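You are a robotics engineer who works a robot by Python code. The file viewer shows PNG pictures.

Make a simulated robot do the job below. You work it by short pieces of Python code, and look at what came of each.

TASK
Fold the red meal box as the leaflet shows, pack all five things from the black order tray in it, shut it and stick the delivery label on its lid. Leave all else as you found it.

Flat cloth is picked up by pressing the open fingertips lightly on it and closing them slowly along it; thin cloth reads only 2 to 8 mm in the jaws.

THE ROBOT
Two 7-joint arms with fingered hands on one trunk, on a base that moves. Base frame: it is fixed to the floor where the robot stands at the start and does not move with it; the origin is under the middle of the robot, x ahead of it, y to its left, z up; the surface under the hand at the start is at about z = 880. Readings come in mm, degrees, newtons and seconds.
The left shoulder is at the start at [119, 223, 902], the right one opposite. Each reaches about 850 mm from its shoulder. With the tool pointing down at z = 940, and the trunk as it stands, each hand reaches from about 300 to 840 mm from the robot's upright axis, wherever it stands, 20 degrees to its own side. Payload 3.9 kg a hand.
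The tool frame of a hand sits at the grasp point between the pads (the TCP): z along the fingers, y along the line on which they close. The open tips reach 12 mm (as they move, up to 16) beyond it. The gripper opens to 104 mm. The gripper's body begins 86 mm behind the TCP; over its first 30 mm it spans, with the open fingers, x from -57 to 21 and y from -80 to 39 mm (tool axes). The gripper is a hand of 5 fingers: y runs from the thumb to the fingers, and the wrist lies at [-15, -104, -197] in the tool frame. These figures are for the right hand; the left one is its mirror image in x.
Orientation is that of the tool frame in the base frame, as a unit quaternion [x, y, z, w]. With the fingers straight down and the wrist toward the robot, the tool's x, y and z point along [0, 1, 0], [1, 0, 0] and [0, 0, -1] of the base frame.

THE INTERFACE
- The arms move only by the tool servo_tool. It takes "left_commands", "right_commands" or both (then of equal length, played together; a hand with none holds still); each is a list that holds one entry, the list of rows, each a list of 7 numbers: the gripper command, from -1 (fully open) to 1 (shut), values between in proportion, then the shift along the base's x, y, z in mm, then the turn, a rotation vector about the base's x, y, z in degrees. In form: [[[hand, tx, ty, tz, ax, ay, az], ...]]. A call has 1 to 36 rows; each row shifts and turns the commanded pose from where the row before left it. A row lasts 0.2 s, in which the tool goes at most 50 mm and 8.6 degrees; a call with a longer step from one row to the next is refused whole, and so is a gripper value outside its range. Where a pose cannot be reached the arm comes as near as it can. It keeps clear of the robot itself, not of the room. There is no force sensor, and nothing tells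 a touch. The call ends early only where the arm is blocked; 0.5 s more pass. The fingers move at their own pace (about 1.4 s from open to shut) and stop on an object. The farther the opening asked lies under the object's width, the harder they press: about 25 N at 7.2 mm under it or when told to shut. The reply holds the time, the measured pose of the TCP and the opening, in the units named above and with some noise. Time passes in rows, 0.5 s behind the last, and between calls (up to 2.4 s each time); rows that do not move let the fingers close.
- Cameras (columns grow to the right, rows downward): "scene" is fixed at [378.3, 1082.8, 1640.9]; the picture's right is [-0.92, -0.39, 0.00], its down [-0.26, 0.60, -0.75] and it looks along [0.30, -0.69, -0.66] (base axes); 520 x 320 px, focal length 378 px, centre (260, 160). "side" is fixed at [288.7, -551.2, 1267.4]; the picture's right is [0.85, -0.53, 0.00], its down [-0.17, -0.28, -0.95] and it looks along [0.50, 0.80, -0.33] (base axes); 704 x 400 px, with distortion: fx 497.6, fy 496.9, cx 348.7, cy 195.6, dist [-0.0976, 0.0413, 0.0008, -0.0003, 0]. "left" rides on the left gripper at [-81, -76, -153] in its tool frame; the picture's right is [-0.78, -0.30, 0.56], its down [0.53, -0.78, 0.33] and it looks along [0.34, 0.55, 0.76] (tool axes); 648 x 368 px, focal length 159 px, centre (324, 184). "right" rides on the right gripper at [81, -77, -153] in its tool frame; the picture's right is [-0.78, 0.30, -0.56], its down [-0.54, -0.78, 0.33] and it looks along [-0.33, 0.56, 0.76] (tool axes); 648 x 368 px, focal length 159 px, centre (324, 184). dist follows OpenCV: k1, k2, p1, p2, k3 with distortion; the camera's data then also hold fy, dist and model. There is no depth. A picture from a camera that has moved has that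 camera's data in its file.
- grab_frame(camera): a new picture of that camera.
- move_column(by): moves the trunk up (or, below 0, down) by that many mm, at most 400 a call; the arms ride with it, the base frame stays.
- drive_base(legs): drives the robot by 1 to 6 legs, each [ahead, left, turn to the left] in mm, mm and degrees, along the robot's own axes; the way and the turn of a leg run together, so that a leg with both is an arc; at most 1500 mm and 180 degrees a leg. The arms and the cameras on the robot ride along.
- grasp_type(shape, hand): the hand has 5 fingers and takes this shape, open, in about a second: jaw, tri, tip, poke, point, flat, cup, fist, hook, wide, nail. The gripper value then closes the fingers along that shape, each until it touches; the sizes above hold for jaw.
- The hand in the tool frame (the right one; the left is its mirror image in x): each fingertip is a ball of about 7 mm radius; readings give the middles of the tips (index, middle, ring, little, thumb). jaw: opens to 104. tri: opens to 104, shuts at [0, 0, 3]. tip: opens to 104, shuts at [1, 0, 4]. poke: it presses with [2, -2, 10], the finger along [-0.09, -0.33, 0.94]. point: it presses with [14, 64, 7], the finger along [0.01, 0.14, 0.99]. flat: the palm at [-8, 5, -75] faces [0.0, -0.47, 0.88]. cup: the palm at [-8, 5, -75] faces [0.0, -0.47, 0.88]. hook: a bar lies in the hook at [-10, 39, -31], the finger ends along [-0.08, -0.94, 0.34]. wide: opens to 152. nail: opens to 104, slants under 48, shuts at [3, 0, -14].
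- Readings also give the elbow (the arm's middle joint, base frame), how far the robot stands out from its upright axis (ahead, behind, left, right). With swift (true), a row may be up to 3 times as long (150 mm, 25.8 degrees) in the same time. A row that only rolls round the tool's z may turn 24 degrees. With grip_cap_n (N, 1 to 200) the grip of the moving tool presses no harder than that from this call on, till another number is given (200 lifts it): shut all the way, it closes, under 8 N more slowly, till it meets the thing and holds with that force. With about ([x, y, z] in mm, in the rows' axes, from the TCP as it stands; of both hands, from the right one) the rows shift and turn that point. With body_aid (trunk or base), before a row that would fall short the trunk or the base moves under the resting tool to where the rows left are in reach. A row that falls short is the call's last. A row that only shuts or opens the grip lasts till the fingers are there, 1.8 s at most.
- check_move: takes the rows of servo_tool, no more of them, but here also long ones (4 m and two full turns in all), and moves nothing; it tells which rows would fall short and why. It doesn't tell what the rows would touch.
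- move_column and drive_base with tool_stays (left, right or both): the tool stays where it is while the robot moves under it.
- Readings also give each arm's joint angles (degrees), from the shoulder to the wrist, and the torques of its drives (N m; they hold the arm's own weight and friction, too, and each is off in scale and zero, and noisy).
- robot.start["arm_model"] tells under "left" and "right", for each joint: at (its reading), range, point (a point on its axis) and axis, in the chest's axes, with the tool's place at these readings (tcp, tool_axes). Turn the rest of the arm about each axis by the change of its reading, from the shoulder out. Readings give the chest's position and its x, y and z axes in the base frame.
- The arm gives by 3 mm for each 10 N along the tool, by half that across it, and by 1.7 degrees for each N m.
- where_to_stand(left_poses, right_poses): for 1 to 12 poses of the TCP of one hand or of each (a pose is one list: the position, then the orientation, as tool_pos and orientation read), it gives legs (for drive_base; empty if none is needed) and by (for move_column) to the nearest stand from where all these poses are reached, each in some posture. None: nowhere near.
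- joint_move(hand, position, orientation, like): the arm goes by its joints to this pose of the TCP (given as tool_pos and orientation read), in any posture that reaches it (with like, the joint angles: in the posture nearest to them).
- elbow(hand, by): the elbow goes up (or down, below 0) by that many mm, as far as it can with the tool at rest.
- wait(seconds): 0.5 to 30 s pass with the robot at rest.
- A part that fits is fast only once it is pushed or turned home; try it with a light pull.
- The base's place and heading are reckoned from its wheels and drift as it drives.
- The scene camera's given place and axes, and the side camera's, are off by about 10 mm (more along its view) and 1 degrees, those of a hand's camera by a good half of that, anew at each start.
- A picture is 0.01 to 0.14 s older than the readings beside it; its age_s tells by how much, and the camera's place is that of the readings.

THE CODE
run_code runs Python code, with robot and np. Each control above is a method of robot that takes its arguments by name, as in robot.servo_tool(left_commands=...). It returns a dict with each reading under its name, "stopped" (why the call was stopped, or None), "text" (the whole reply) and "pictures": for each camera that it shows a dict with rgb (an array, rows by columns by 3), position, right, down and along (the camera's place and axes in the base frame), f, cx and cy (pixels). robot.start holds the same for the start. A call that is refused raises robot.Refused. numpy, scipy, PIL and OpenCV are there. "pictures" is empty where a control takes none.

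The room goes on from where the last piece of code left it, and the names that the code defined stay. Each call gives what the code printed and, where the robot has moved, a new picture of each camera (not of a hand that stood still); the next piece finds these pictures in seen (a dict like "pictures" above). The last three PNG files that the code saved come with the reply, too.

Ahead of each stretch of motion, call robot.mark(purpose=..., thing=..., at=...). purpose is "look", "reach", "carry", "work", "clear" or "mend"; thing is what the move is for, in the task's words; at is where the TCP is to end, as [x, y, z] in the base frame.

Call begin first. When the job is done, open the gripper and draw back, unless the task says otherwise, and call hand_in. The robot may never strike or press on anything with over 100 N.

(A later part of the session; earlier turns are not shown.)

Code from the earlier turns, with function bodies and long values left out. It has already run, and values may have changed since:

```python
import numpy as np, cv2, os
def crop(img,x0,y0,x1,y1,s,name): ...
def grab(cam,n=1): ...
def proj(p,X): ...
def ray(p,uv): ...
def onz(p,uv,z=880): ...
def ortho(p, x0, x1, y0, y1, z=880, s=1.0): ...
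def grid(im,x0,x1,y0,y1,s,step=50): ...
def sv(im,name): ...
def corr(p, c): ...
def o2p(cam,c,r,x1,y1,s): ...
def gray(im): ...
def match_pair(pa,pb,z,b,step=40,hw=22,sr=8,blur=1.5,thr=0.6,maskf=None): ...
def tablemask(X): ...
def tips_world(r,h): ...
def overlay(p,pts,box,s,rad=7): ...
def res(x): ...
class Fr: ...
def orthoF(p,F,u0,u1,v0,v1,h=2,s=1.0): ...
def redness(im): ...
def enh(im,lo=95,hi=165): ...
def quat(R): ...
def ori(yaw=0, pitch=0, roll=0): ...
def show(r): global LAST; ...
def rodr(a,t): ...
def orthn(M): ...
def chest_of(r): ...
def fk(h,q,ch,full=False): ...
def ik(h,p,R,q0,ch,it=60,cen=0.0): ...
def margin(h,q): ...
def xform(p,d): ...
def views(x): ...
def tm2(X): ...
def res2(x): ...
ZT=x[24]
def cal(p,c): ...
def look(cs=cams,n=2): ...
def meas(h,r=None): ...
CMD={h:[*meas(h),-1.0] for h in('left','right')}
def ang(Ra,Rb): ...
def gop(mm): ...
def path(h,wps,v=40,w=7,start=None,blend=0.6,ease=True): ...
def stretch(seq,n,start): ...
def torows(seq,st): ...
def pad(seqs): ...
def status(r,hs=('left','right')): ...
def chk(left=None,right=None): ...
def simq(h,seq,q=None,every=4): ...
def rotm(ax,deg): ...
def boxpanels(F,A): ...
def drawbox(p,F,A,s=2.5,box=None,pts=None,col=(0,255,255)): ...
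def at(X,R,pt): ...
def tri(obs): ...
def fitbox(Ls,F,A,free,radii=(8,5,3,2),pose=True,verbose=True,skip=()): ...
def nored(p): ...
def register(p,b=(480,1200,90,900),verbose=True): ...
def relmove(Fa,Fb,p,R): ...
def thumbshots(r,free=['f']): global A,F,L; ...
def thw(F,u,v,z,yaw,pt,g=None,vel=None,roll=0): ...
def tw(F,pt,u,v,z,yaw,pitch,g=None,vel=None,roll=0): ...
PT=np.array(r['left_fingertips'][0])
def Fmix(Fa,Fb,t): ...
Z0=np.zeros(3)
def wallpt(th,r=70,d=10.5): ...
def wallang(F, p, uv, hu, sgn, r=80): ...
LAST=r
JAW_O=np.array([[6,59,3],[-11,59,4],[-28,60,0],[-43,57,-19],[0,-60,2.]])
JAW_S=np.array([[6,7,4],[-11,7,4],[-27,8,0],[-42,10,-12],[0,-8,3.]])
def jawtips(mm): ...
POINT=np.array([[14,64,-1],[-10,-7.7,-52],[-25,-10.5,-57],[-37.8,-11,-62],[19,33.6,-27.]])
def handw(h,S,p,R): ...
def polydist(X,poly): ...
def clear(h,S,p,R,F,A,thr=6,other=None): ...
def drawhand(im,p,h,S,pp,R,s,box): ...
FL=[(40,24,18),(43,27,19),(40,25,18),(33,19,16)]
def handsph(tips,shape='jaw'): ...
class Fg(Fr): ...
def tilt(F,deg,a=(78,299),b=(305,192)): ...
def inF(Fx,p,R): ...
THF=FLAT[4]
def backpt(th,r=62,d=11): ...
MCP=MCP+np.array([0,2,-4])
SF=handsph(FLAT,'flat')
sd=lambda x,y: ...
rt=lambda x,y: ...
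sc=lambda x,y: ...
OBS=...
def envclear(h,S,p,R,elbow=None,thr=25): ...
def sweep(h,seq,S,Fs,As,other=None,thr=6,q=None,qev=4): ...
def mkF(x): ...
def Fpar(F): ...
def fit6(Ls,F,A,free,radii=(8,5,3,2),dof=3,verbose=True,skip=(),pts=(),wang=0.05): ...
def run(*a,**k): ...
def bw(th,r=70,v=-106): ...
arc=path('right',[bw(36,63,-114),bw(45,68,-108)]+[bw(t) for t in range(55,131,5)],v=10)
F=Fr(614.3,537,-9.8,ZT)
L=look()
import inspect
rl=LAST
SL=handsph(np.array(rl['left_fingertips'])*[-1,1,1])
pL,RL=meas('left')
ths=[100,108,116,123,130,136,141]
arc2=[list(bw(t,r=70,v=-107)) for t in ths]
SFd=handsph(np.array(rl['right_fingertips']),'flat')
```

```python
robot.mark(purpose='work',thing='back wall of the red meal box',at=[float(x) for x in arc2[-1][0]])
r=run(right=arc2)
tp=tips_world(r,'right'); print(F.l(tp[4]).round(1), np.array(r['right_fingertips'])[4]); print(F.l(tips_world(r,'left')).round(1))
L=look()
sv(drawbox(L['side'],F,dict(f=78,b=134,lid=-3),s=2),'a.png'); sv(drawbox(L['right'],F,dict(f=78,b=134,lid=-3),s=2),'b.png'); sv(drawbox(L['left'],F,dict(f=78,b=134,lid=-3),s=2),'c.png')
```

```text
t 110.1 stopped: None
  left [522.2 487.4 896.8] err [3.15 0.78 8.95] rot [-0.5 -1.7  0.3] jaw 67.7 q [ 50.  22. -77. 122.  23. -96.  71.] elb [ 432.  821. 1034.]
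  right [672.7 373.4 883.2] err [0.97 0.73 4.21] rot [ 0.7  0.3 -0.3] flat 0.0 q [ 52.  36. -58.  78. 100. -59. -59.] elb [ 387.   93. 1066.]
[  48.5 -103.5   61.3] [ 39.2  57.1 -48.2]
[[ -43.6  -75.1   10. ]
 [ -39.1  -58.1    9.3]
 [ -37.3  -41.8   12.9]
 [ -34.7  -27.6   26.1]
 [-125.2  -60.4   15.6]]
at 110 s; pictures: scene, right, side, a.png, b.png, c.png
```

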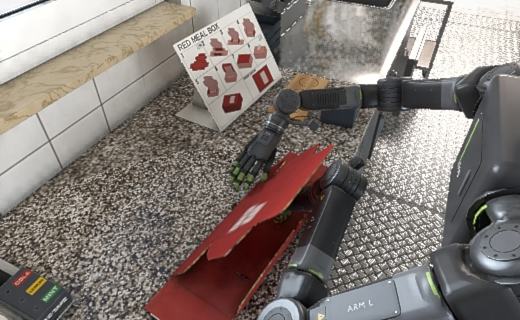

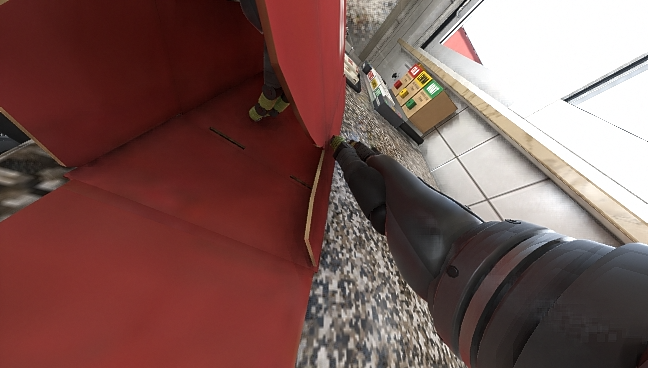

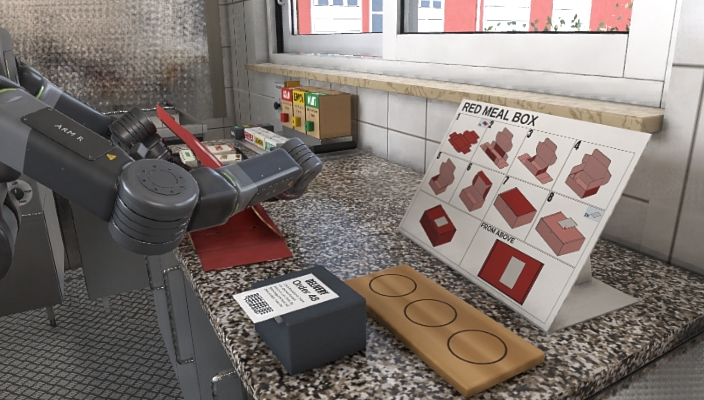

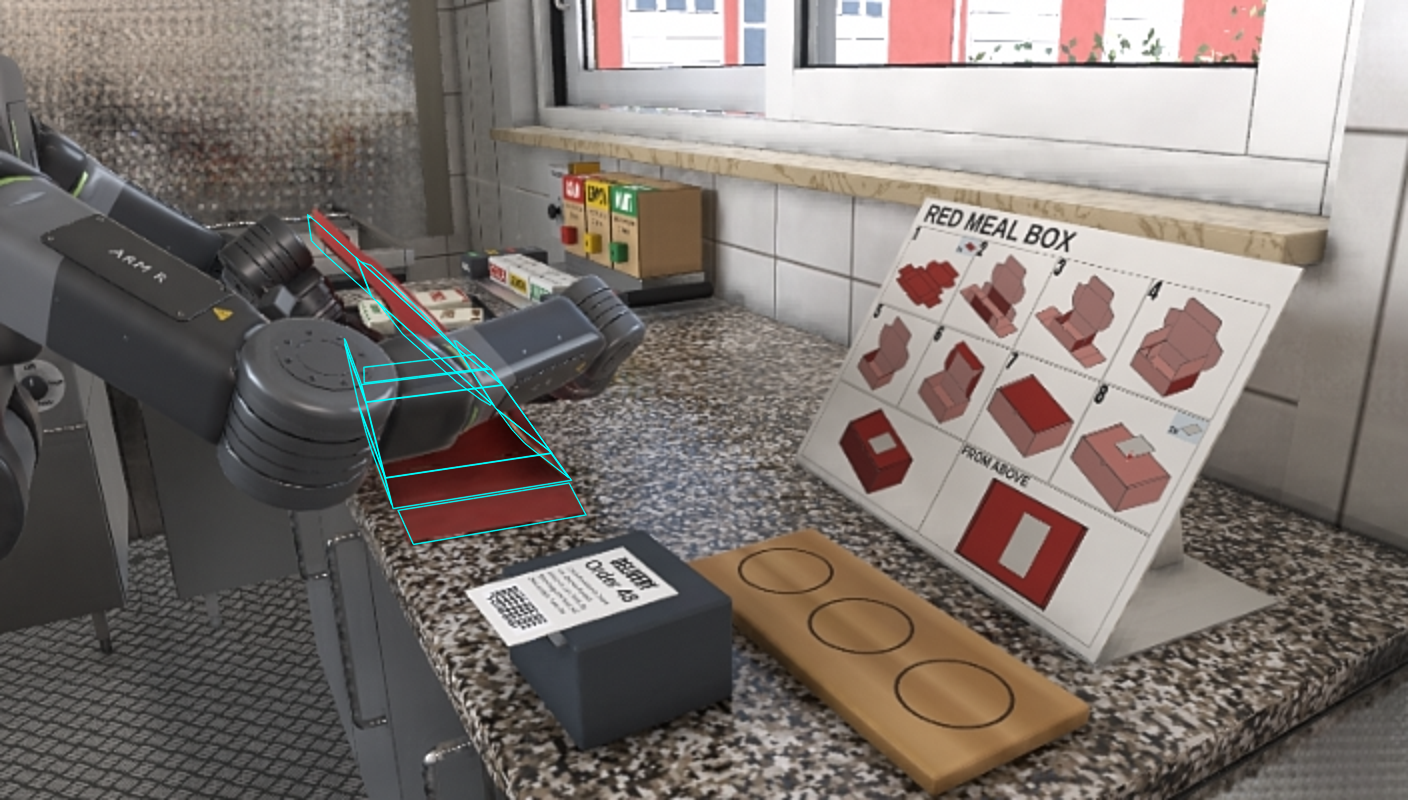

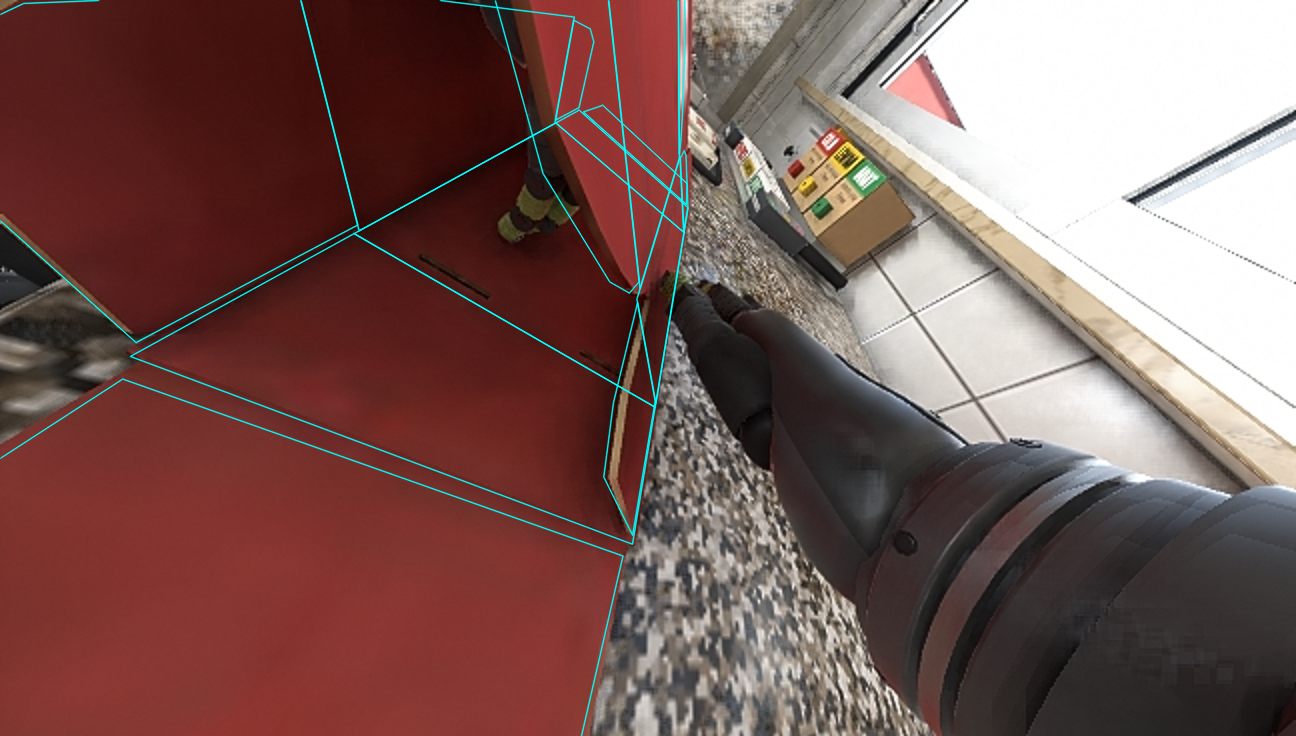

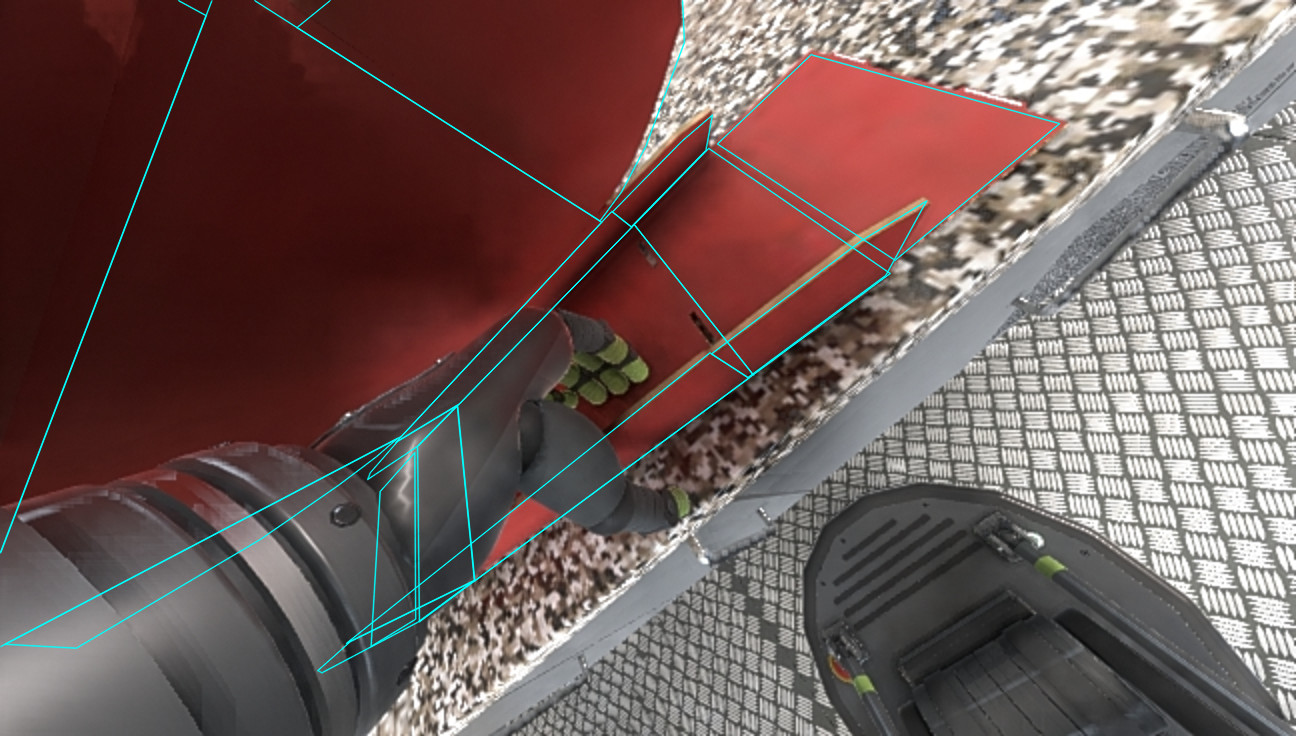

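```python
F2,A2=fit6({c:L[c] for c in('side','left','right','scene')},F,dict(f=78,b=133,lid=-3),['b','lid','t'],radii=(4,3,2))
print(POINT, PT, MCP, FL, JAW_O, JAW_S)
SP=handsph(np.array(POINT),'point'); PR=np.array(POINT)[0]
print(robot.start['arm_model']['right'].keys() if isinstance(robot.start['arm_model']['right'],dict) else '')
print([j['range'] for j in robot.start['arm_model']['right']['joints']] if 'joints' in robot.start['arm_model']['right'] else robot.start['arm_model']['right'])
print(OBS)
```

```text
pose [615.4 534.5 -10.5 880.8   0.    0. ] {'b': 131.0, 'lid': -0.6, 't': -0.2} n [216, 121, 121, 246] med 0.43
[[ 14.   64.   -1. ]
 [-10.   -7.7 -52. ]
 [-25.  -10.5 -57. ]
 [-37.8 -11.  -62. ]
 [ 19.   33.6 -27. ]] [-14.   65.9  -2.1] [[ 10.  30. -70.]
 [-10.  32. -71.]
 [-28.  28. -73.]
 [-46.  21. -78.]] [(40, 24, 18), (43, 27, 19), (40, 25, 18), (33, 19, 16)] [[  6.  59.   3.]
 [-11.  59.   4.]
 [-28.  60.   0.]
 [-43.  57. -19.]
 [  0. -60.   2.]] [[  6.   7.   4.]
 [-11.   7.   4.]
 [-27.   8.   0.]
 [-42.  10. -12.]
 [  0.  -8.   3.]]
dict_keys(['at', 'range', 'point', 'axis', 'slides', 'tcp', 'tool_axes'])
{'at': [168.07, 8.73, -72.22, 67.71, -79.86, 115.24, -115.87], 'range': [[-66.0, 170.0], [-23.0, 147.0], [-147.0, 147.0], [2.0, 144.0], [-164.0, 164.0], [-115.0, 115.0], [-172.0, 172.0]], 'point': [[38.1, -155.2, -0.2], [38.1, -224.8, -0.3], [58.0, -239.8, 94.7], [99.0, -256.2, 320.7], [88.1, -187.5, 390.9], [52.4, -20.5, 505.4], [100.1, -20.3, 477.9]], 'axis': [[0.0007, -1.0, -0.0017], [0.9788, 0.0011, -0.2046], [0.2024, -0.1533, 0.9672], [-0.9413, -0.3028, 0.149], [-0.1732, 0.8123, 0.557], [-0.4509, 0.4374, -0.7781], [0.8659, 0.0027, -0.5002]], 'slides': [False, False, False, False, False, False, False], 'tcp': [225.6, -4.9, 364.7], 'tool_axes':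 [[-0.0017, 1.0, 0.0025], [0.9206, 0.0006, 0.3905], [0.3905, 0.0029, -0.9206]]}
{'disp': ((456, -78, 880), (599, 41, 958)), 'board': ((648, -255, 880), (797, 74, 899)), 'tray': ((518, 918, 880), (850, 1230, 925)), 'drinks': ((893, 843, 880), (1230, 1400, 945))}
at 110 s; pictures: none, as the robot has not moved
```

```python
F=Fr(615.0,535.5,-10.2,ZT)
A=dict(f=78,b=87,lid=-1)
THD=np.array([39,57,-48.])
def L3(w,g): return [w[0],w[1],g]
wps=[bw(146,v=-106),bw(130,v=-106),bw(112,v=-106),bw(94,v=-106),tw(F,PR,150,-85,50,103,18)]
rel=[L3(wps[0],-1.)]+path('right',wps[1:],v=22,start=L3(wps[0],-1.))
bs=[137,134,128,118,105,92,87,87,87,87,87,87]
q=sweep('right',rel,SF,F,lambda i:dict(A,b=87),other=('left',SL,pL,RL),qev=2,thr=-100)
print('reshape pose:',clear('right',SF,*rel[-1][:2],F,A,12),'|',clear('right',SP,*rel[-1][:2],F,A,12))
for yw,pt in((100,15),(104,15),(108,15),(104,25),(108,25),(104,5)):
    w=tw(F,PR,96.5,-100,11,yw,pt); qq,e,a=ik('right',w[0],w[1],q,chest_of(LAST),cen=0.15); print(yw,pt,qq.round(0),round(e,1),clear('right',SP,w[0],w[1],F,A,12))
```

```text
0 [667. 373. 875.] [ 49.  36. -54.  79.  95. -61. -58.]   
2 [691. 368. 890.] [ 50.  32. -49.  73.  93. -66. -59.]   
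4 [726. 363. 899.] [ 55.  26. -46.  60.  93. -72. -66.]   
6 [757. 365. 908.] [ 66.  12. -39.  25.  94. -85. -93.]   
7 [765. 365. 910.] [  76.    5.  -35.    4.   89.  -89. -107.] SHORT 20  
reshape pose:  | 
100 15 [  70.    6.  -18.    4.   72.  -89. -107.] 30.5 idx-base:5 idx-b:0 thumb-b:1 idx-ebR:5 thumb-ebR:-1 palm-ebR:6 idx-table:4
104 15 [  70.    6.  -19.    4.   72.  -90. -109.] 21.8 idx-base:5 idx-b:0 thumb-b:3 idx-ebR:7 thumb-ebR:1 palm-ebR:10 idx-table:4
108 15 [  70.    5.  -20.    4.   72.  -92. -111.] 13.1 idx-base:5 idx-b:0 thumb-b:5 idx-ebR:9 thumb-ebR:4 idx-table:4
104 25 [  66.    7.  -12.    4.   74.  -92. -113.] 10.3 idx-base:5 idx-b:0 thumb-b:5 idx-ebR:7 thumb-ebR:2 idx-table:4
108 25 [  67.    7.  -13.    4.   74.  -94. -114.] 1.1 idx-base:5 idx-b:0 thumb-b:7 idx-ebR:9 thumb-ebR:5 idx-table:4
104 5 [  73.    3.  -27.    4.   69.  -89. -103.] 31.2 idx-base:5 idx-b:0 thumb-b:1 idx-lid:11 idx-ebR:6 thumb-ebR:0 palm-ebR:7 idx-dR:12 palm-dR:11 idx-table:4
at 110 s; pictures: none, as the robot has not moved
```

```python
q0=np.array(LAST['right_joint angles'])
wps=[bw(146,v=-106),bw(130,v=-106),bw(112,v=-106),bw(96,r=74,v=-106),tw(F,THF,108,-106,80,90,12)]
rel=[L3(wps[0],-1.)]+path('right',wps[1:],v=22,start=L3(wps[0],-1.))
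q=sweep('right',rel,SF,F,lambda i:dict(A,b=87),other=('left',SL,pL,RL),qev=2,thr=-100)
print('reshape pose:',clear('right',SF,*rel[-1][:2],F,A,12),'|',clear('right',SP,*rel[-1][:2],F,A,12), F.l(rel[-1][0]+rel[-1][1]@PR))
for yw,pt,ro in((100,15,0),(104,15,0),(108,15,0),(104,25,0),(108,25,0),(96,15,10),(96,15,-10),(100,10,8),(100,10,-8)):
    w=tw(F,PR,96.5,-100,13,yw,pt,roll=ro); qq,e,a=ik('right',w[0],w[1],q0,chest_of(LAST),cen=0.15); print(yw,pt,ro,qq.round(0),round(e,1),clear('right',SP,w[0],w[1],F,A,12))
```

```text
0 [667. 373. 875.] [ 49.  36. -54.  79.  95. -61. -58.]   
2 [692. 368. 891.] [ 51.  31. -49.  72.  93. -66. -60.]   
4 [731. 362. 903.] [ 55.  25. -45.  59.  93. -72. -67.]   
5 [741. 362. 905.] [ 57.  23. -44.  54.  92. -74. -70.]   
reshape pose: thumb-b:6 thumb-lid:6 thumb-dR:11 |  [140.9  -86.18  38.21]
100 15 0 [ 53.  23. -42.  52.  96. -80. -82.] 0.0 idx-base:7 idx-b:0 thumb-b:1 idx-ebR:5 thumb-ebR:-1 palm-ebR:6 idx-table:6
104 15 0 [ 56.  20. -42.  45.  96. -84. -87.] 0.0 idx-base:7 idx-b:0 thumb-b:3 idx-ebR:7 thumb-ebR:1 palm-ebR:10 idx-table:6
108 15 0 [ 59.  17. -42.  37.  95. -88. -94.] 0.0 idx-base:7 idx-b:0 thumb-b:5 idx-ebR:9 thumb-ebR:4 idx-table:6
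104 25 0 [ 55.  16. -32.  34.  97. -88. -98.] 0.0 idx-base:7 idx-b:0 thumb-b:5 idx-ebR:7 thumb-ebR:2 idx-table:6
108 25 0 [  61.   10.  -29.   18.   91.  -93. -107.] 0.1 idx-base:7 idx-b:0 thumb-b:7 idx-ebR:9 thumb-ebR:5 idx-table:6
96 15 10 [ 55.  21. -42.  46.  97. -84. -75.] 0.0 idx-base:7 idx-b:0 thumb-b:1 idx-ebR:11 thumb-ebR:-1 palm-ebR:12 idx-table:6
96 15 -10 [ 46.  29. -41.  68.  94. -69. -79.] 0.0 idx-base:7 idx-b:-5 thumb-b:-3 idx-ebR:-6 thumb-ebR:-8 palm-ebR:-8 idx-table:6
100 10 8 [ 59.  20. -46.  44.  95. -85. -77.] 0.0 idx-base:7 idx-b:0 thumb-b:2 idx-ebR:12 thumb-ebR:1 idx-table:6
100 10 -8 [ 52.  28. -46.  65.  93. -73. -78.] 0.0 idx-base:7 idx-b:-3 thumb-b:-2 palm-b:12 idx-lid:11 idx-ebR:-3 thumb-ebR:-4 palm-ebR:-4 idx-dR:8 palm-dR:8 idx-table:6
at 110 s; pictures: none, as the robot has not moved
```

```python
robot.mark(purpose='work',thing='back wall of the red meal box',at=[float(x) for x in rel[-1][0]])
r=run(right=rel)
r=robot.grasp_type(shape='point',hand='right'); LAST=r; CMD['right'][2]=-1.0
print(r['right_fingertips'], r['right_tool_pos'])
L=look()
F2,A2=fit6({c:L[c] for c in('side','left','right','scene')},F,dict(f=78,b=87,lid=-1),['b','lid','t'],radii=(5,3,2))
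sv(drawbox(L['side'],F2,A2,s=2),'a.png'); sv(drawbox(L['right'],F2,A2,s=2),'b.png')
```

```text
t 111.8 stopped: None
  left [522.2 487.4 896.8] err [3.15 0.78 8.95] rot [-0.5 -1.7  0.3] jaw 67.8 q [ 50.  22. -77. 122.  23. -96.  71.] elb [ 432.  821. 1034.]
  right [739.3 362.1 903.9] err [-1.84  0.25 -0.87] rot [ 0.1 -0.1  0.2] flat 0.0 q [ 61.  26. -56.  54. 103. -69. -71.] elb [ 436.  142. 1089.]
[[13.9, 64.4, -1.6], [-8.6, -7.2, -51.8], [-24.8, -11.2, -56.3], [-36.8, -10.3, -61.6], [18.0, 34.4, -26.4]] [739.7, 361.0, 903.8]
pose [613.7 536.3  -9.9 880.8   0.    0. ] {'b': 86.1, 'lid': -0.6, 't': -1.8} n [169, 138, 109, 213] med 0.51
at 113 s; pictures: scene, right, side, a.png, b.png
```

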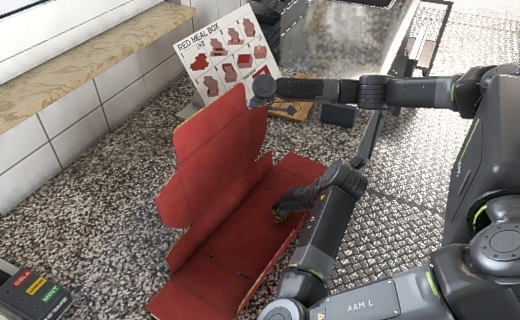

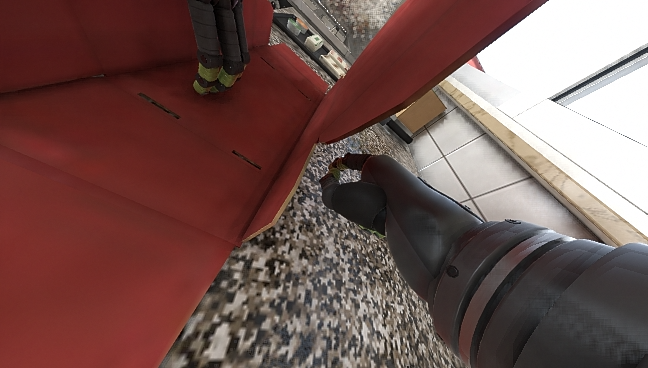

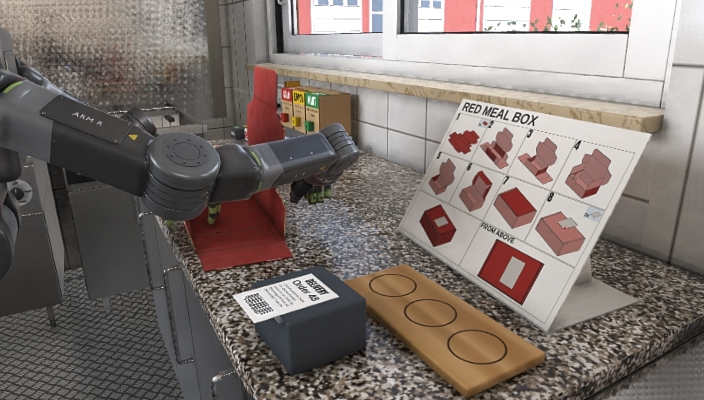

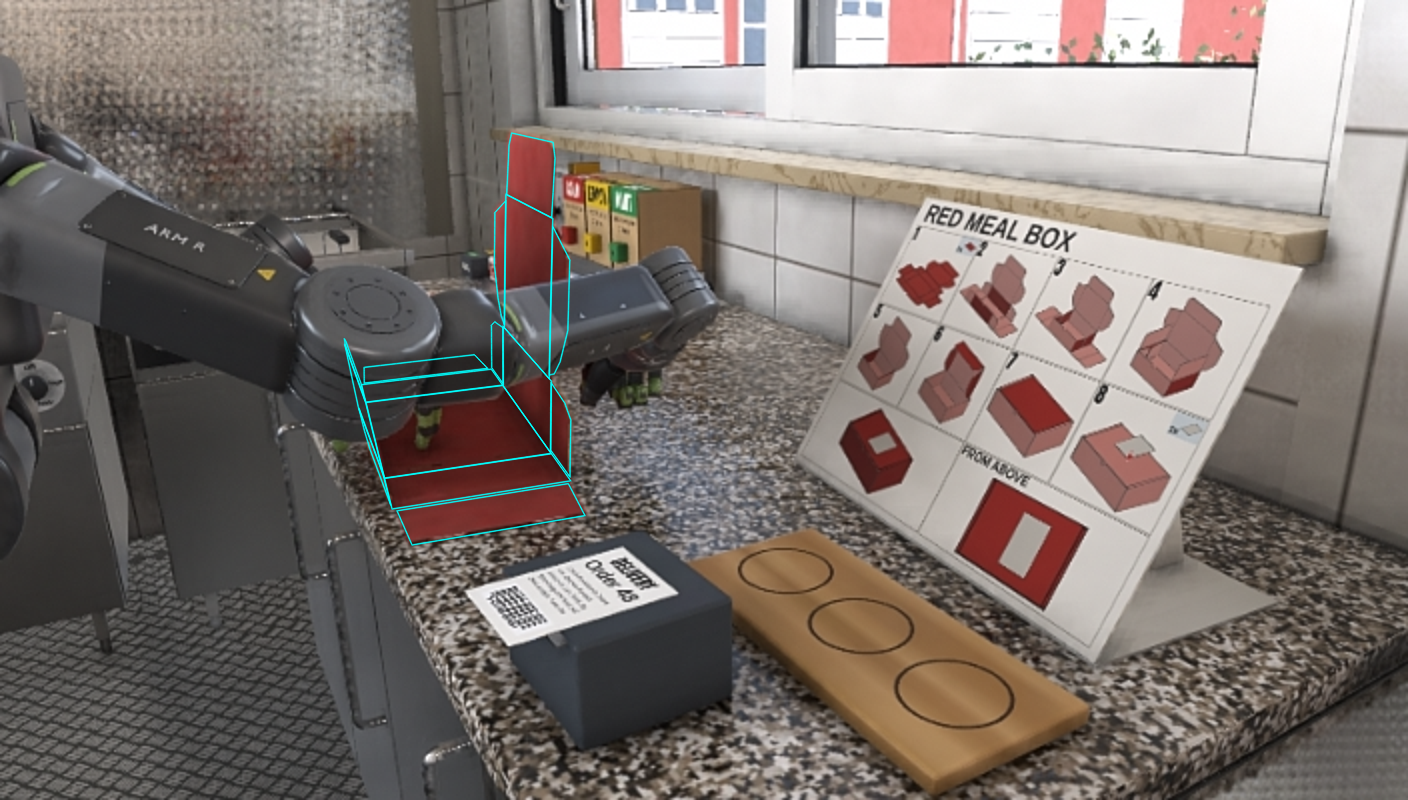

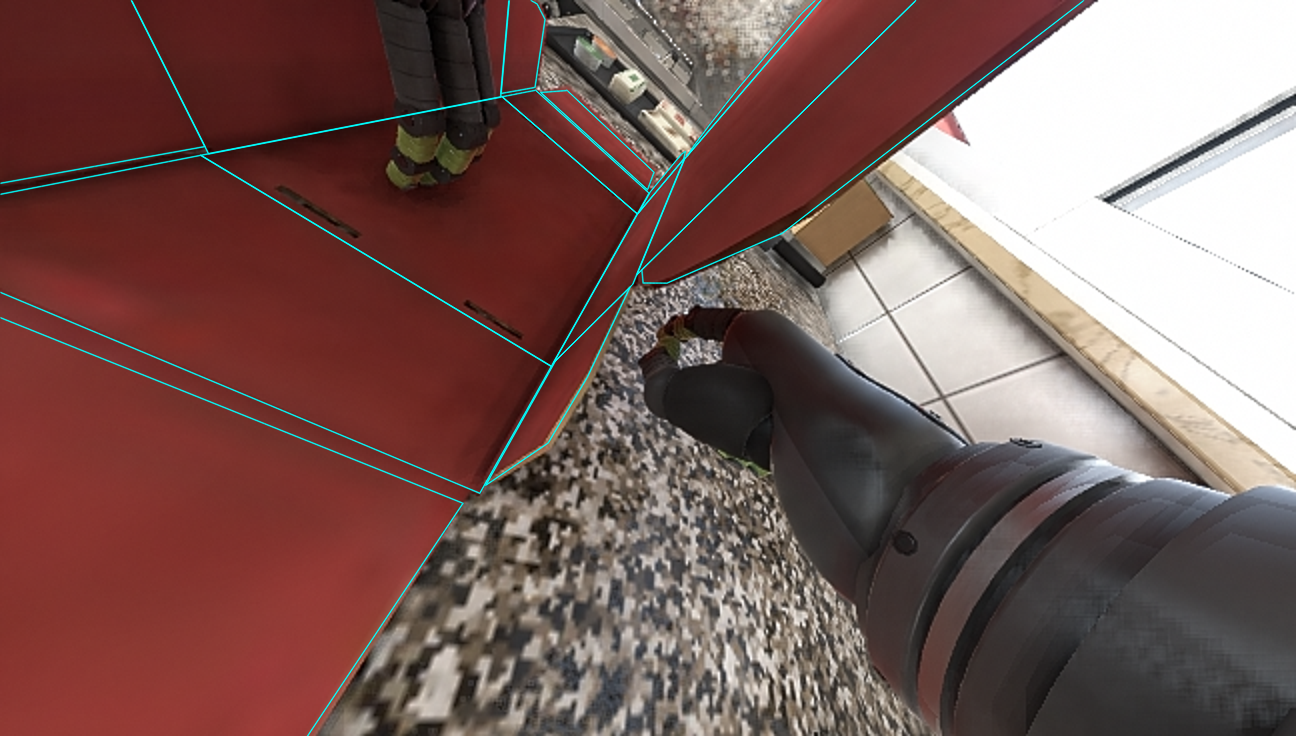

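```python
F=Fr(614.0,536.6,-9.9,ZT); A=dict(f=78,b=86,lid=-1)
PR=np.array([13.9,64.4,-1.6])
stop=path('right',[tw(F,PR,110,-96,20,98,12,roll=8),tw(F,PR,97.5,-98,14,100,12,roll=10,vel=12)],v=25)
sweep('right',stop,SP,F,A,other=('left',SL,pL,RL),qev=2,thr=4)
TJ=np.array([0,-43,2.7]); SJ70=handsph(jawtips(70))
def fw(th,r=70,v=-90,pitch=0): u,z=wallpt(th,r,10.5); return tw(F,TJ,u,v,z,0,pitch)
up=path('left',[(CMD['left'][0]+[0,0,22],None,None),fw(72,72)],v=25)
thsF=[82,92,102,112,121,129,135,140]; rs=np.linspace(71,66,len(thsF))
arcF=[L3(fw(t,r_),CMD['left'][2]) for t,r_ in zip(thsF,rs)]
print('left'); q=sweep('left',up+arcF,SJ70,F,lambda i:dict(A,f=78 if i<len(up) else thsF[i-len(up)]),other=('right',SP,*stop[-1][:2]),qev=2,thr=4)
print(len(stop),len(up))
```

```text
0 [734. 361. 899.] [ 60.  23. -51.  50.  99. -74. -73.]   
2 [709. 360. 880.] [ 60.  18. -46.  39.  97. -86. -79.]   
3 [704. 361. 878.] [ 60.  17. -45.  39.  95. -87. -80.]  idx-b:1 thumb-b:2 thumb-ebR:2 
left
0 [519. 486. 899.] [ 52.  22. -78. 121.  26. -95.  72.]  idx-base:2 mid-base:1 thumb-f:2 mid-table:3 
2 [522. 467. 940.] [  61.   18.  -81.  123.   29. -101.   82.]   
4 [535. 459. 954.] [  67.   16.  -85.  121.   33. -100.   87.]  thumb-f:-0 
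5 [547. 457. 955.]   thumb-f:-0 
6 [559. 455. 955.] [ 71.  17. -86. 116.  35. -95.  86.]  thumb-f:-0 
7 [571. 453. 953.]   thumb-f:0 
8 [581. 451. 949.] [ 72.  16. -87. 112.  36. -91.  84.]  thumb-f:0 
9 [589. 450. 944.]   thumb-f:0 
10 [594. 449. 939.] [ 70.  16. -86. 109.  34. -89.  82.]  thumb-f:0 
11 [598. 448. 935.] [ 69.  16. -86. 107.  34. -89.  81.]  thumb-f:0 
4 4
at 113 s; pictures: none, as the robot has not moved
```

```python
robot.mark(purpose='work',thing='front wall of the red meal box',at=[float(x) for x in arcF[-1][0]])
r=run(left=up+arcF,right=stop)
print(F.l(tips_world(r,'left')[4]).round(1),r['left_fingertips'][4],F.l(tips_world(r,'right')[[0,4]]).round(1),r['right_fingertips'][0])
L=look()
F2,A2=fit6({c:L[c] for c in('side','left','right','scene')},F,dict(A,f=135),['b','lid','t'],radii=(6,4,3,2),dof=6)
sv(drawbox(L['side'],F2,A2,s=2),'a.png'); sv(drawbox(L['right'],F2,A2,s=2),'b.png'); sv(drawbox(L['left'],F2,A2,s=2),'c.png')
```

```text
t 115.6 stopped: None
  left [598.3 447.6 936.2] err [-0.04 -0.37  0.93] rot [-0.1  0.5 -0.1] jaw 70.1 q [ 58.  13. -72. 108.  25. -96.  70.] elb [ 469.  774. 1057.]
  right [703.2 359.7 875.9] err [-1.2  -0.96 -1.81] rot [ 0.2  0.1 -0.2] point 96.2 q [ 62.  21. -56.  40. 106. -83. -80.] elb [ 452.  171. 1090.]
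[-43.9 -90.5  53.1] [-0.2, -43.7, 2.6] [[  97.1 -100.    10.5]
 [ 102.4 -136.7   30.5]] [13.4, 63.1, 0.0]
pose [618.2 536.7 -10.  882.9   0.1  -0. ] {'b': 87.7, 'lid': -3.5, 't': 2.4} n [178, 162, 137, 128] med 0.59
at 116 s; pictures: scene, right, left, side, a.png, b.png, c.png
```

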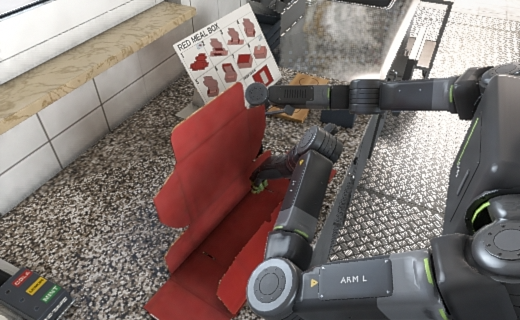

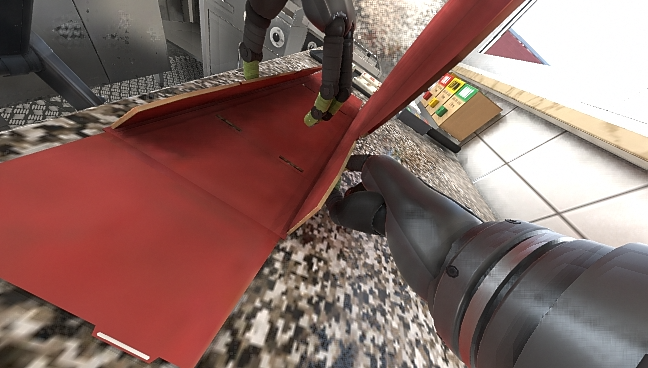

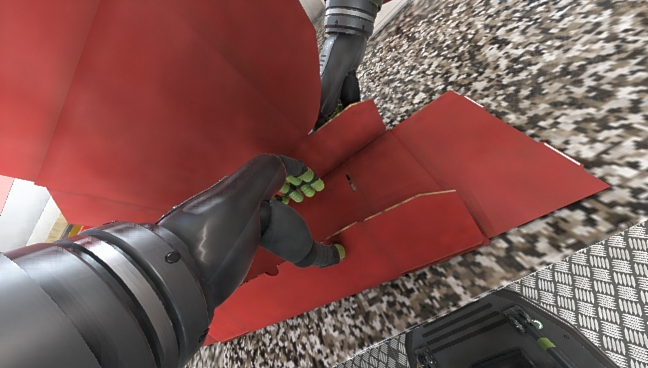

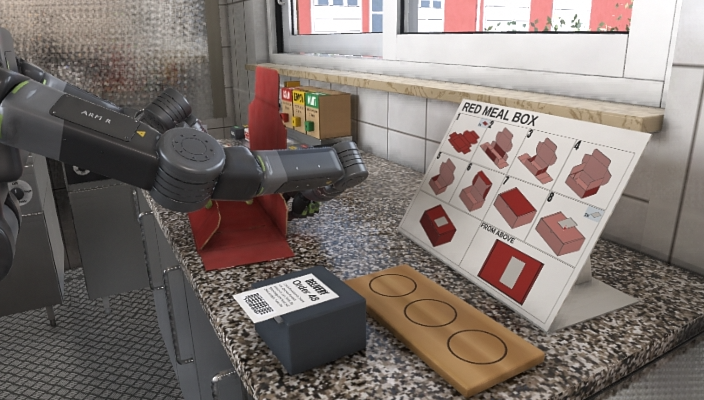

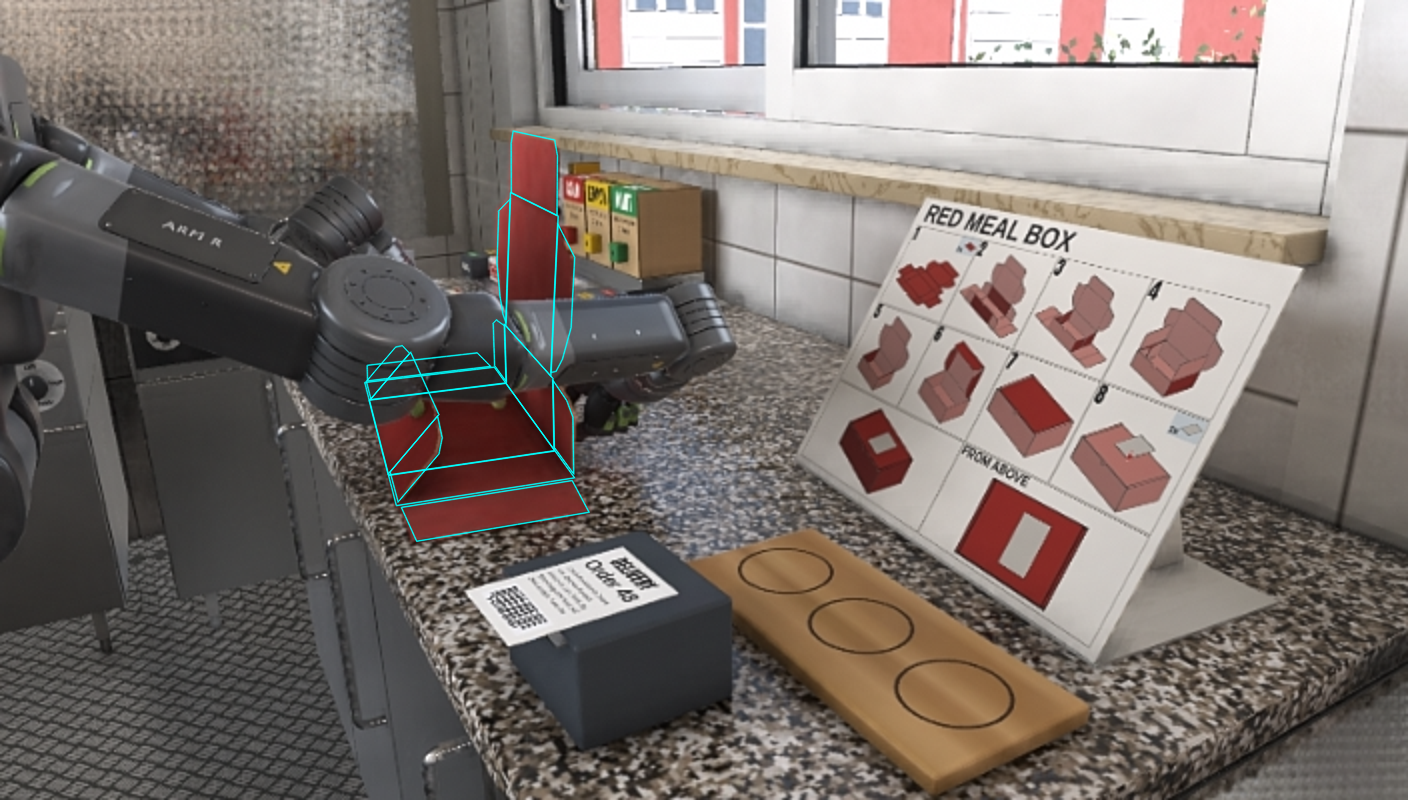

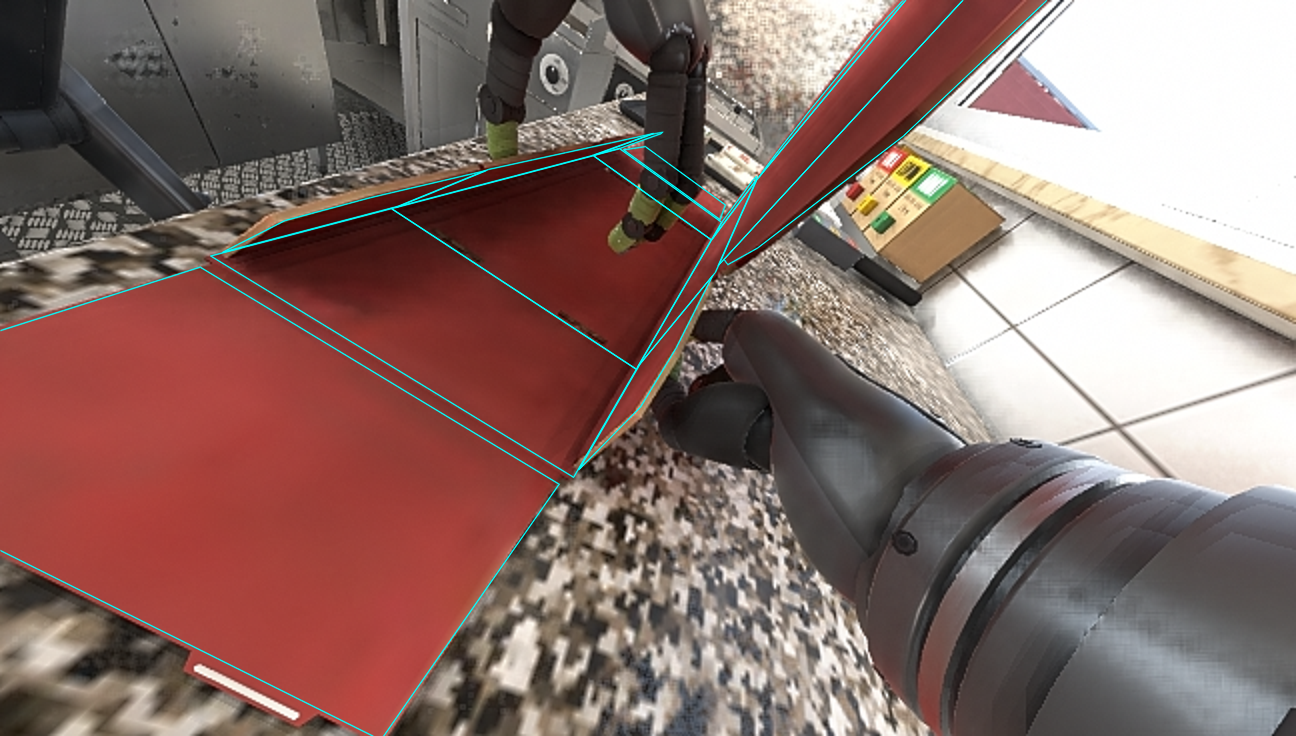

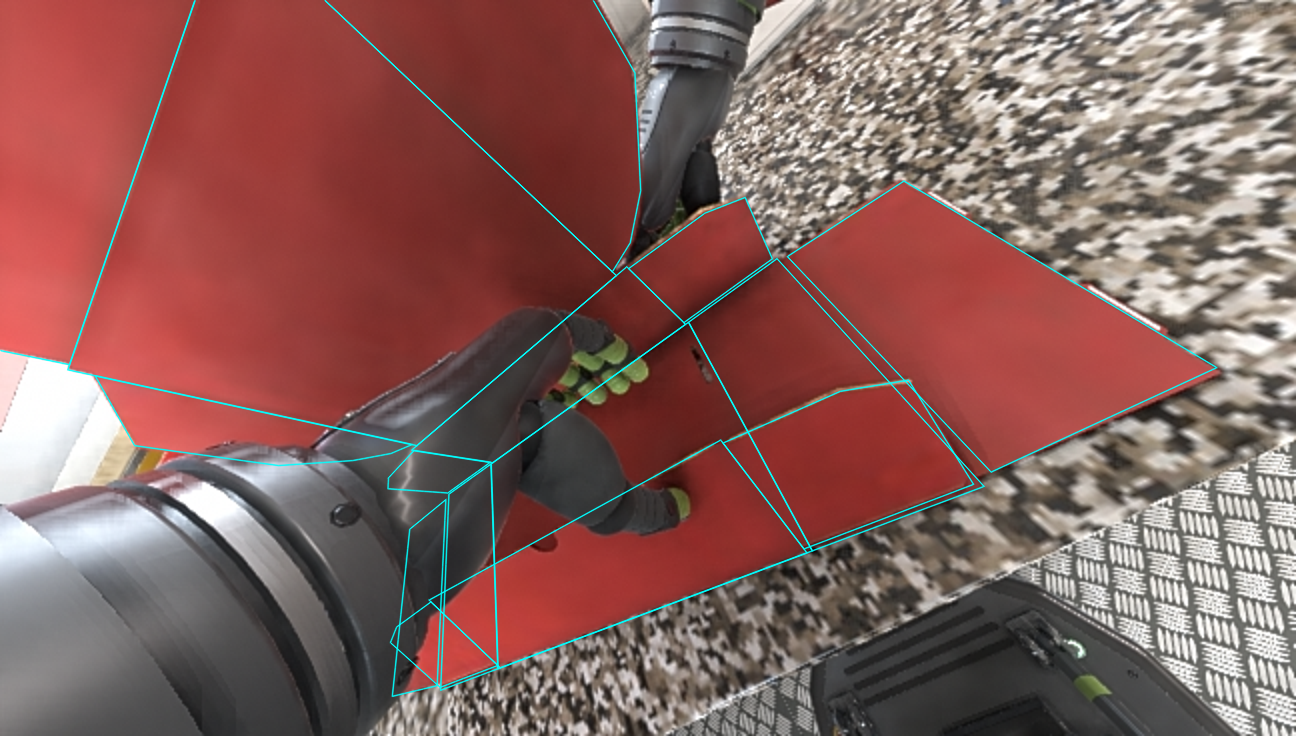

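```python
F=Fr(617.0,536.6,-10.0,ZT); A=dict(f=88,b=86,lid=-1)
PR=np.array([13.6,63.6,-0.8])
def earpt(k,s,th,r,d=8.5):
    # k: 'f' or 'b'; s: +1 left, -1 right
    t=np.radians(th); sg=1 if k=='b' else -1
    return sg*87+sg*(-r*np.sin(t)+d*np.cos(t)), s*(130+r*np.cos(t)+d*np.sin(t))
hold=tw(F,TJ,-107,-48,6.0,0,-4)
print('hold TCP z',F.l(hold[0]))
back=[fw(125,68),fw(105,70),fw(86,70,v=-84),tw(F,TJ,-108,-60,40,0,-3),tw(F,TJ,-107,-48,20,0,-4),hold+(9,)]
ret=path('left',back,v=24)
sweep('left',ret,SJ70,F,A,qev=3,thr=4)
holdm=(hold[0]+[0,0,8.5],hold[1])
def earseq(h,k,s,ths,yaws,pits,rols,r=58,z=30):
    P=PR*[1 if h=='right' else -1,1,1]; out=[]
    for t,y,p,ro in zip(ths,yaws,pits,rols):
        u,v=earpt(k,s,t,r); out.append(L3(tw(F,P,u,v,z,y,p,roll=ro),-1.0))
    return out
thE=np.array([0,15,30,45,60,75,90,105,118,130,139.])
I=lambda xs,ys:np.interp(thE,xs,ys)
eb=earseq('right','b',-1,thE,I([0,60,139],[97,82,55]),I([0,60,139],[16,22,18]),I([0,60,139],[8,0,0]))
print('back ear'); q=sweep('right',eb,SP,F,lambda i:dict(A,ebR=thE[i]),other=('left',SJ70,*holdm),qev=3,thr=10,q=np.array(LAST['right_joint angles']))
ef=earseq('right','f',-1,thE,I([0,60,139],[65,80,95]),I([0,60,139],[18,18,14]),I([0,60,139],[0,0,0]))
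print('front ear'); q=sweep('right',ef,SP,F,lambda i:dict(A,ebR=88,efR=thE[i]),other=('left',SJ70,*holdm),qev=3,thr=10,q=q)
```

```text
hold TCP z [-63.92 -48.     5.69]
0 [590. 450. 943.] [ 60.  14. -75. 110.  27. -96.  73.]   
1 [570. 454. 953.]   thumb-f:0 
2 [550. 463. 952.]   thumb-f:-4 
3 [543. 476. 939.] [ 65.  20. -84. 120.  32. -97.  84.]   
5 [545. 499. 902.]   thumb-f:-3 
6 [546. 500. 891.] [ 60.  24. -85. 119.  29. -91.  81.]  idx-base:-6 mid-base:-7 ring-base:-3 thumb-f:-9 mid-table:-4 
7 [546. 500. 887.] [ 58.  24. -84. 118.  27. -91.  80.]  idx-base:-7 mid-base:-7 ring-base:-7 thumb-f:-12 mid-table:-9 
back ear
0 [686. 273. 891.] [ 56.  32. -46.  49. 107. -87. -82.]  idx-ebR:-3 thumb-ebR:4 
1 [668. 276. 890.]   idx-ebR:-2 thumb-ebR:9 
2 [650. 283. 888.]   idx-ebR:-2 
3 [635. 293. 887.] [ 33.  42. -31.  82. 102. -69. -68.]  idx-ebR:-2 
4 [623. 306. 886.]   idx-ebR:-2 
5 [612. 320. 887.]   idx-ebR:-1 
6 [605. 336. 888.] [ 21.  45. -30. 103.  85. -51. -44.]  idx-ebR:-1 
7 [603. 353. 889.]   idx-ebR:0 
8 [603. 367. 889.]   idx-ebR:0 
9 [606. 379. 890.] [ 22.  42. -37. 113.  55. -46. -10.]  idx-ebR:1 
10 [610. 387. 890.] [ 22.  41. -38. 114.  49. -47.  -3.]  idx-ebR:1 
front ear
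0 [467. 311. 890.] [  0.  75. -35. 131.  70. -22. -18.]  idx-efR:-1 
1 [486. 307. 890.]   idx-efR:-1 
2 [505. 307. 890.]   idx-efR:-1 
3 [523. 311. 890.] [ 16.  64. -37. 116.  96. -40. -48.]  idx-efR:-1 
4 [540. 319. 890.]   idx-efR:-1 
5 [553. 330. 891.]   idx-efR:-1 
6 [563. 343. 892.] [ 27.  50. -38. 106.  94. -57. -52.]  idx-efR:-0 
7 [568. 358. 893.]   idx-efR:-0 
8 [570. 371. 894.]   idx-efR:-0 
9 [570. 383. 894.] [ 34.  43. -43. 102.  92. -63. -53.]  idx-efR:0 ring-ebR:7 
10 [567. 391. 895.] [ 35.  42. -44. 102.  91. -64. -53.]  idx-efR:0 ring-ebR:1 lit-ebR:4 HANDS idx/palm:29
at 116 s; pictures: none, as the robot has not moved
```

```python
SJ100=handsph(jawtips(100)); SJ=lambda g:handsph(jawtips((1-g)*52))
for uu in (-60,-64,-68):
    w=tw(F,Z0,uu,-48,15,0,-3); print(uu,clear('left',SJ100,w[0],w[1],F,A,8),F.l(w[0]+w[1]@(jawtips(100)[0]*[-1,1,1])).round(0))
hold=tw(F,Z0,-66,-48,6.0,0,-3,gop(100)); holdm=(hold[0]+[0,0,8.5],hold[1])
back=[fw(125,68),fw(105,70),fw(84,70,v=-84)[:2]+(gop(70),),tw(F,Z0,-70,-60,45,0,-2,gop(95)),tw(F,Z0,-66,-48,22,0,-3,gop(100)),hold+(9,)]
ret=path('left',back,v=22)
sweep('left',ret,SJ,F,A,qev=3,thr=4)
# right: from the stop to the back ear
pre=path('right',[tw(F,PR,107,-125,24,99,13,roll=9),tw(F,PR,106,-180,30,97,16,roll=8)],v=25)
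print('pre'); q=sweep('right',pre,SP,F,A,qev=3,thr=6)
eb=earseq('right','b',-1,thE,I([0,60,139],[97,82,58]),I([0,60,139],[16,22,18]),I([0,60,139],[8,0,0]))
q=sweep('right',eb,SP,F,lambda i:dict(A,ebR=thE[i]),other=('left',SJ100,*holdm),qev=30,thr=-4,q=q)
ef=earseq('right','f',-1,thE,I([0,60,139],[80,85,96]),I([0,60,139],[18,18,15]),I([0,60,139],[0,-2,-10]),z=32)
tr=path('right',[eb[8],eb[6],tw(F,PR,0,-175,32,72,20),tw(F,PR,-60,-224,32,78,18),tw(F,PR,-100,-228,32,80,18),tw(F,PR,-106,-192,32,80,18)],v=30,start=eb[-1],blend=0.4)
print('transit'); q=sweep('right',tr,SP,F,dict(A,ebR=88),other=('left',SJ100,*holdm),qev=3,thr=6,q=q)
print('front ear'); q=sweep('right',ef,SP,F,lambda i:dict(A,ebR=88,efR=thE[i]),other=('left',SJ100,*holdm),qev=3,thr=8,q=q)
print(len(ret),len(pre))
```

```text
-60 idx-base:-1 mid-base:-2 ring-base:2 thumb-f:-8 mid-table:1 [ -3. -54.   9.]
-64 idx-base:-1 mid-base:-2 ring-base:2 thumb-f:-5 mid-table:1 [ -7. -54.   9.]
-68 idx-base:-1 mid-base:-2 ring-base:2 thumb-f:-1 mid-table:1 [-11. -54.   9.]
0 [591. 450. 942.] [ 60.  14. -75. 110.  27. -96.  73.]   
1 [573. 453. 952.]   thumb-f:4 
2 [554. 459. 954.]   thumb-f:-8 
3 [542. 470. 947.] [ 66.  19. -84. 121.  32. -99.  85.]   
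6 [543. 500. 900.] [ 61.  25. -86. 120.  29. -92.  82.]  idx-base:4 mid-base:3 thumb-f:-0 
7 [544. 501. 891.]   idx-base:-6 mid-base:-7 ring-base:-3 thumb-f:-6 mid-table:-4 
8 [544. 501. 887.] [ 57.  25. -84. 119.  26. -92.  80.]  idx-base:-7 mid-base:-6 ring-base:-7 thumb-f:-8 mid-table:-8 
pre
0 [707. 351. 881.] [ 61.  20. -51.  40. 102. -85. -80.]  idx-b:2 thumb-ebR:3 
3 [700. 290. 890.] [ 57.  26. -40.  43.  99. -90. -82.]   
4 [698. 280. 891.] [ 56.  27. -39.  44.  99. -90. -83.]   
0 [686. 273. 891.] [ 53.  30. -38.  49. 100. -90. -81.]   
10 [613. 385. 890.] [ 23.  41. -37. 112.  54. -47.  -9.]   
transit
0 [609. 375. 890.] [ 24.  44. -39. 111.  62. -44. -15.]  idx-ebR:-7 thumb-ebR:-9 
1 [606. 353. 889.]   idx-ebR:-8 
2 [600. 331. 888.]   idx-ebR:3 
3 [579. 312. 890.] [ 19.  54. -33. 107.  93. -45. -47.]   
6 [506. 267. 892.] [  1.  64. -19. 114. 104. -48. -59.]   
9 [471. 305. 892.] [ -3.  63. -19. 123.  96. -46. -53.]   
front ear
0 [482. 307. 892.] [ -0.  62. -20. 121.  96. -47. -52.]  idx-efR:-2 
1 [499. 304. 893.]   idx-efR:-1 
2 [516. 305. 893.]   idx-efR:-1 
3 [532. 310. 893.] [ 13.  54. -25. 111.  96. -56. -56.]  idx-efR:-1 
4 [546. 318. 893.]   idx-efR:-1 
5 [559. 329. 894.]   idx-efR:-1 
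6 [568. 343. 895.] [ 24.  47. -32. 106.  92. -61. -58.]  idx-efR:-0 
7 [573. 358. 896.]   idx-efR:-0 
8 [575. 371. 897.]   idx-efR:-0 
9 [574. 383. 898.] [ 30.  43. -39. 106.  88. -60. -58.]  idx-efR:0 
10 [571. 391. 898.] [ 31.  43. -41. 107.  87. -59. -58.]  idx-efR:0 ring-ebR:5 lit-ebR:4 HANDS idx/palm:30 
9 5
at 116 s; pictures: none, as the robot has not moved
```

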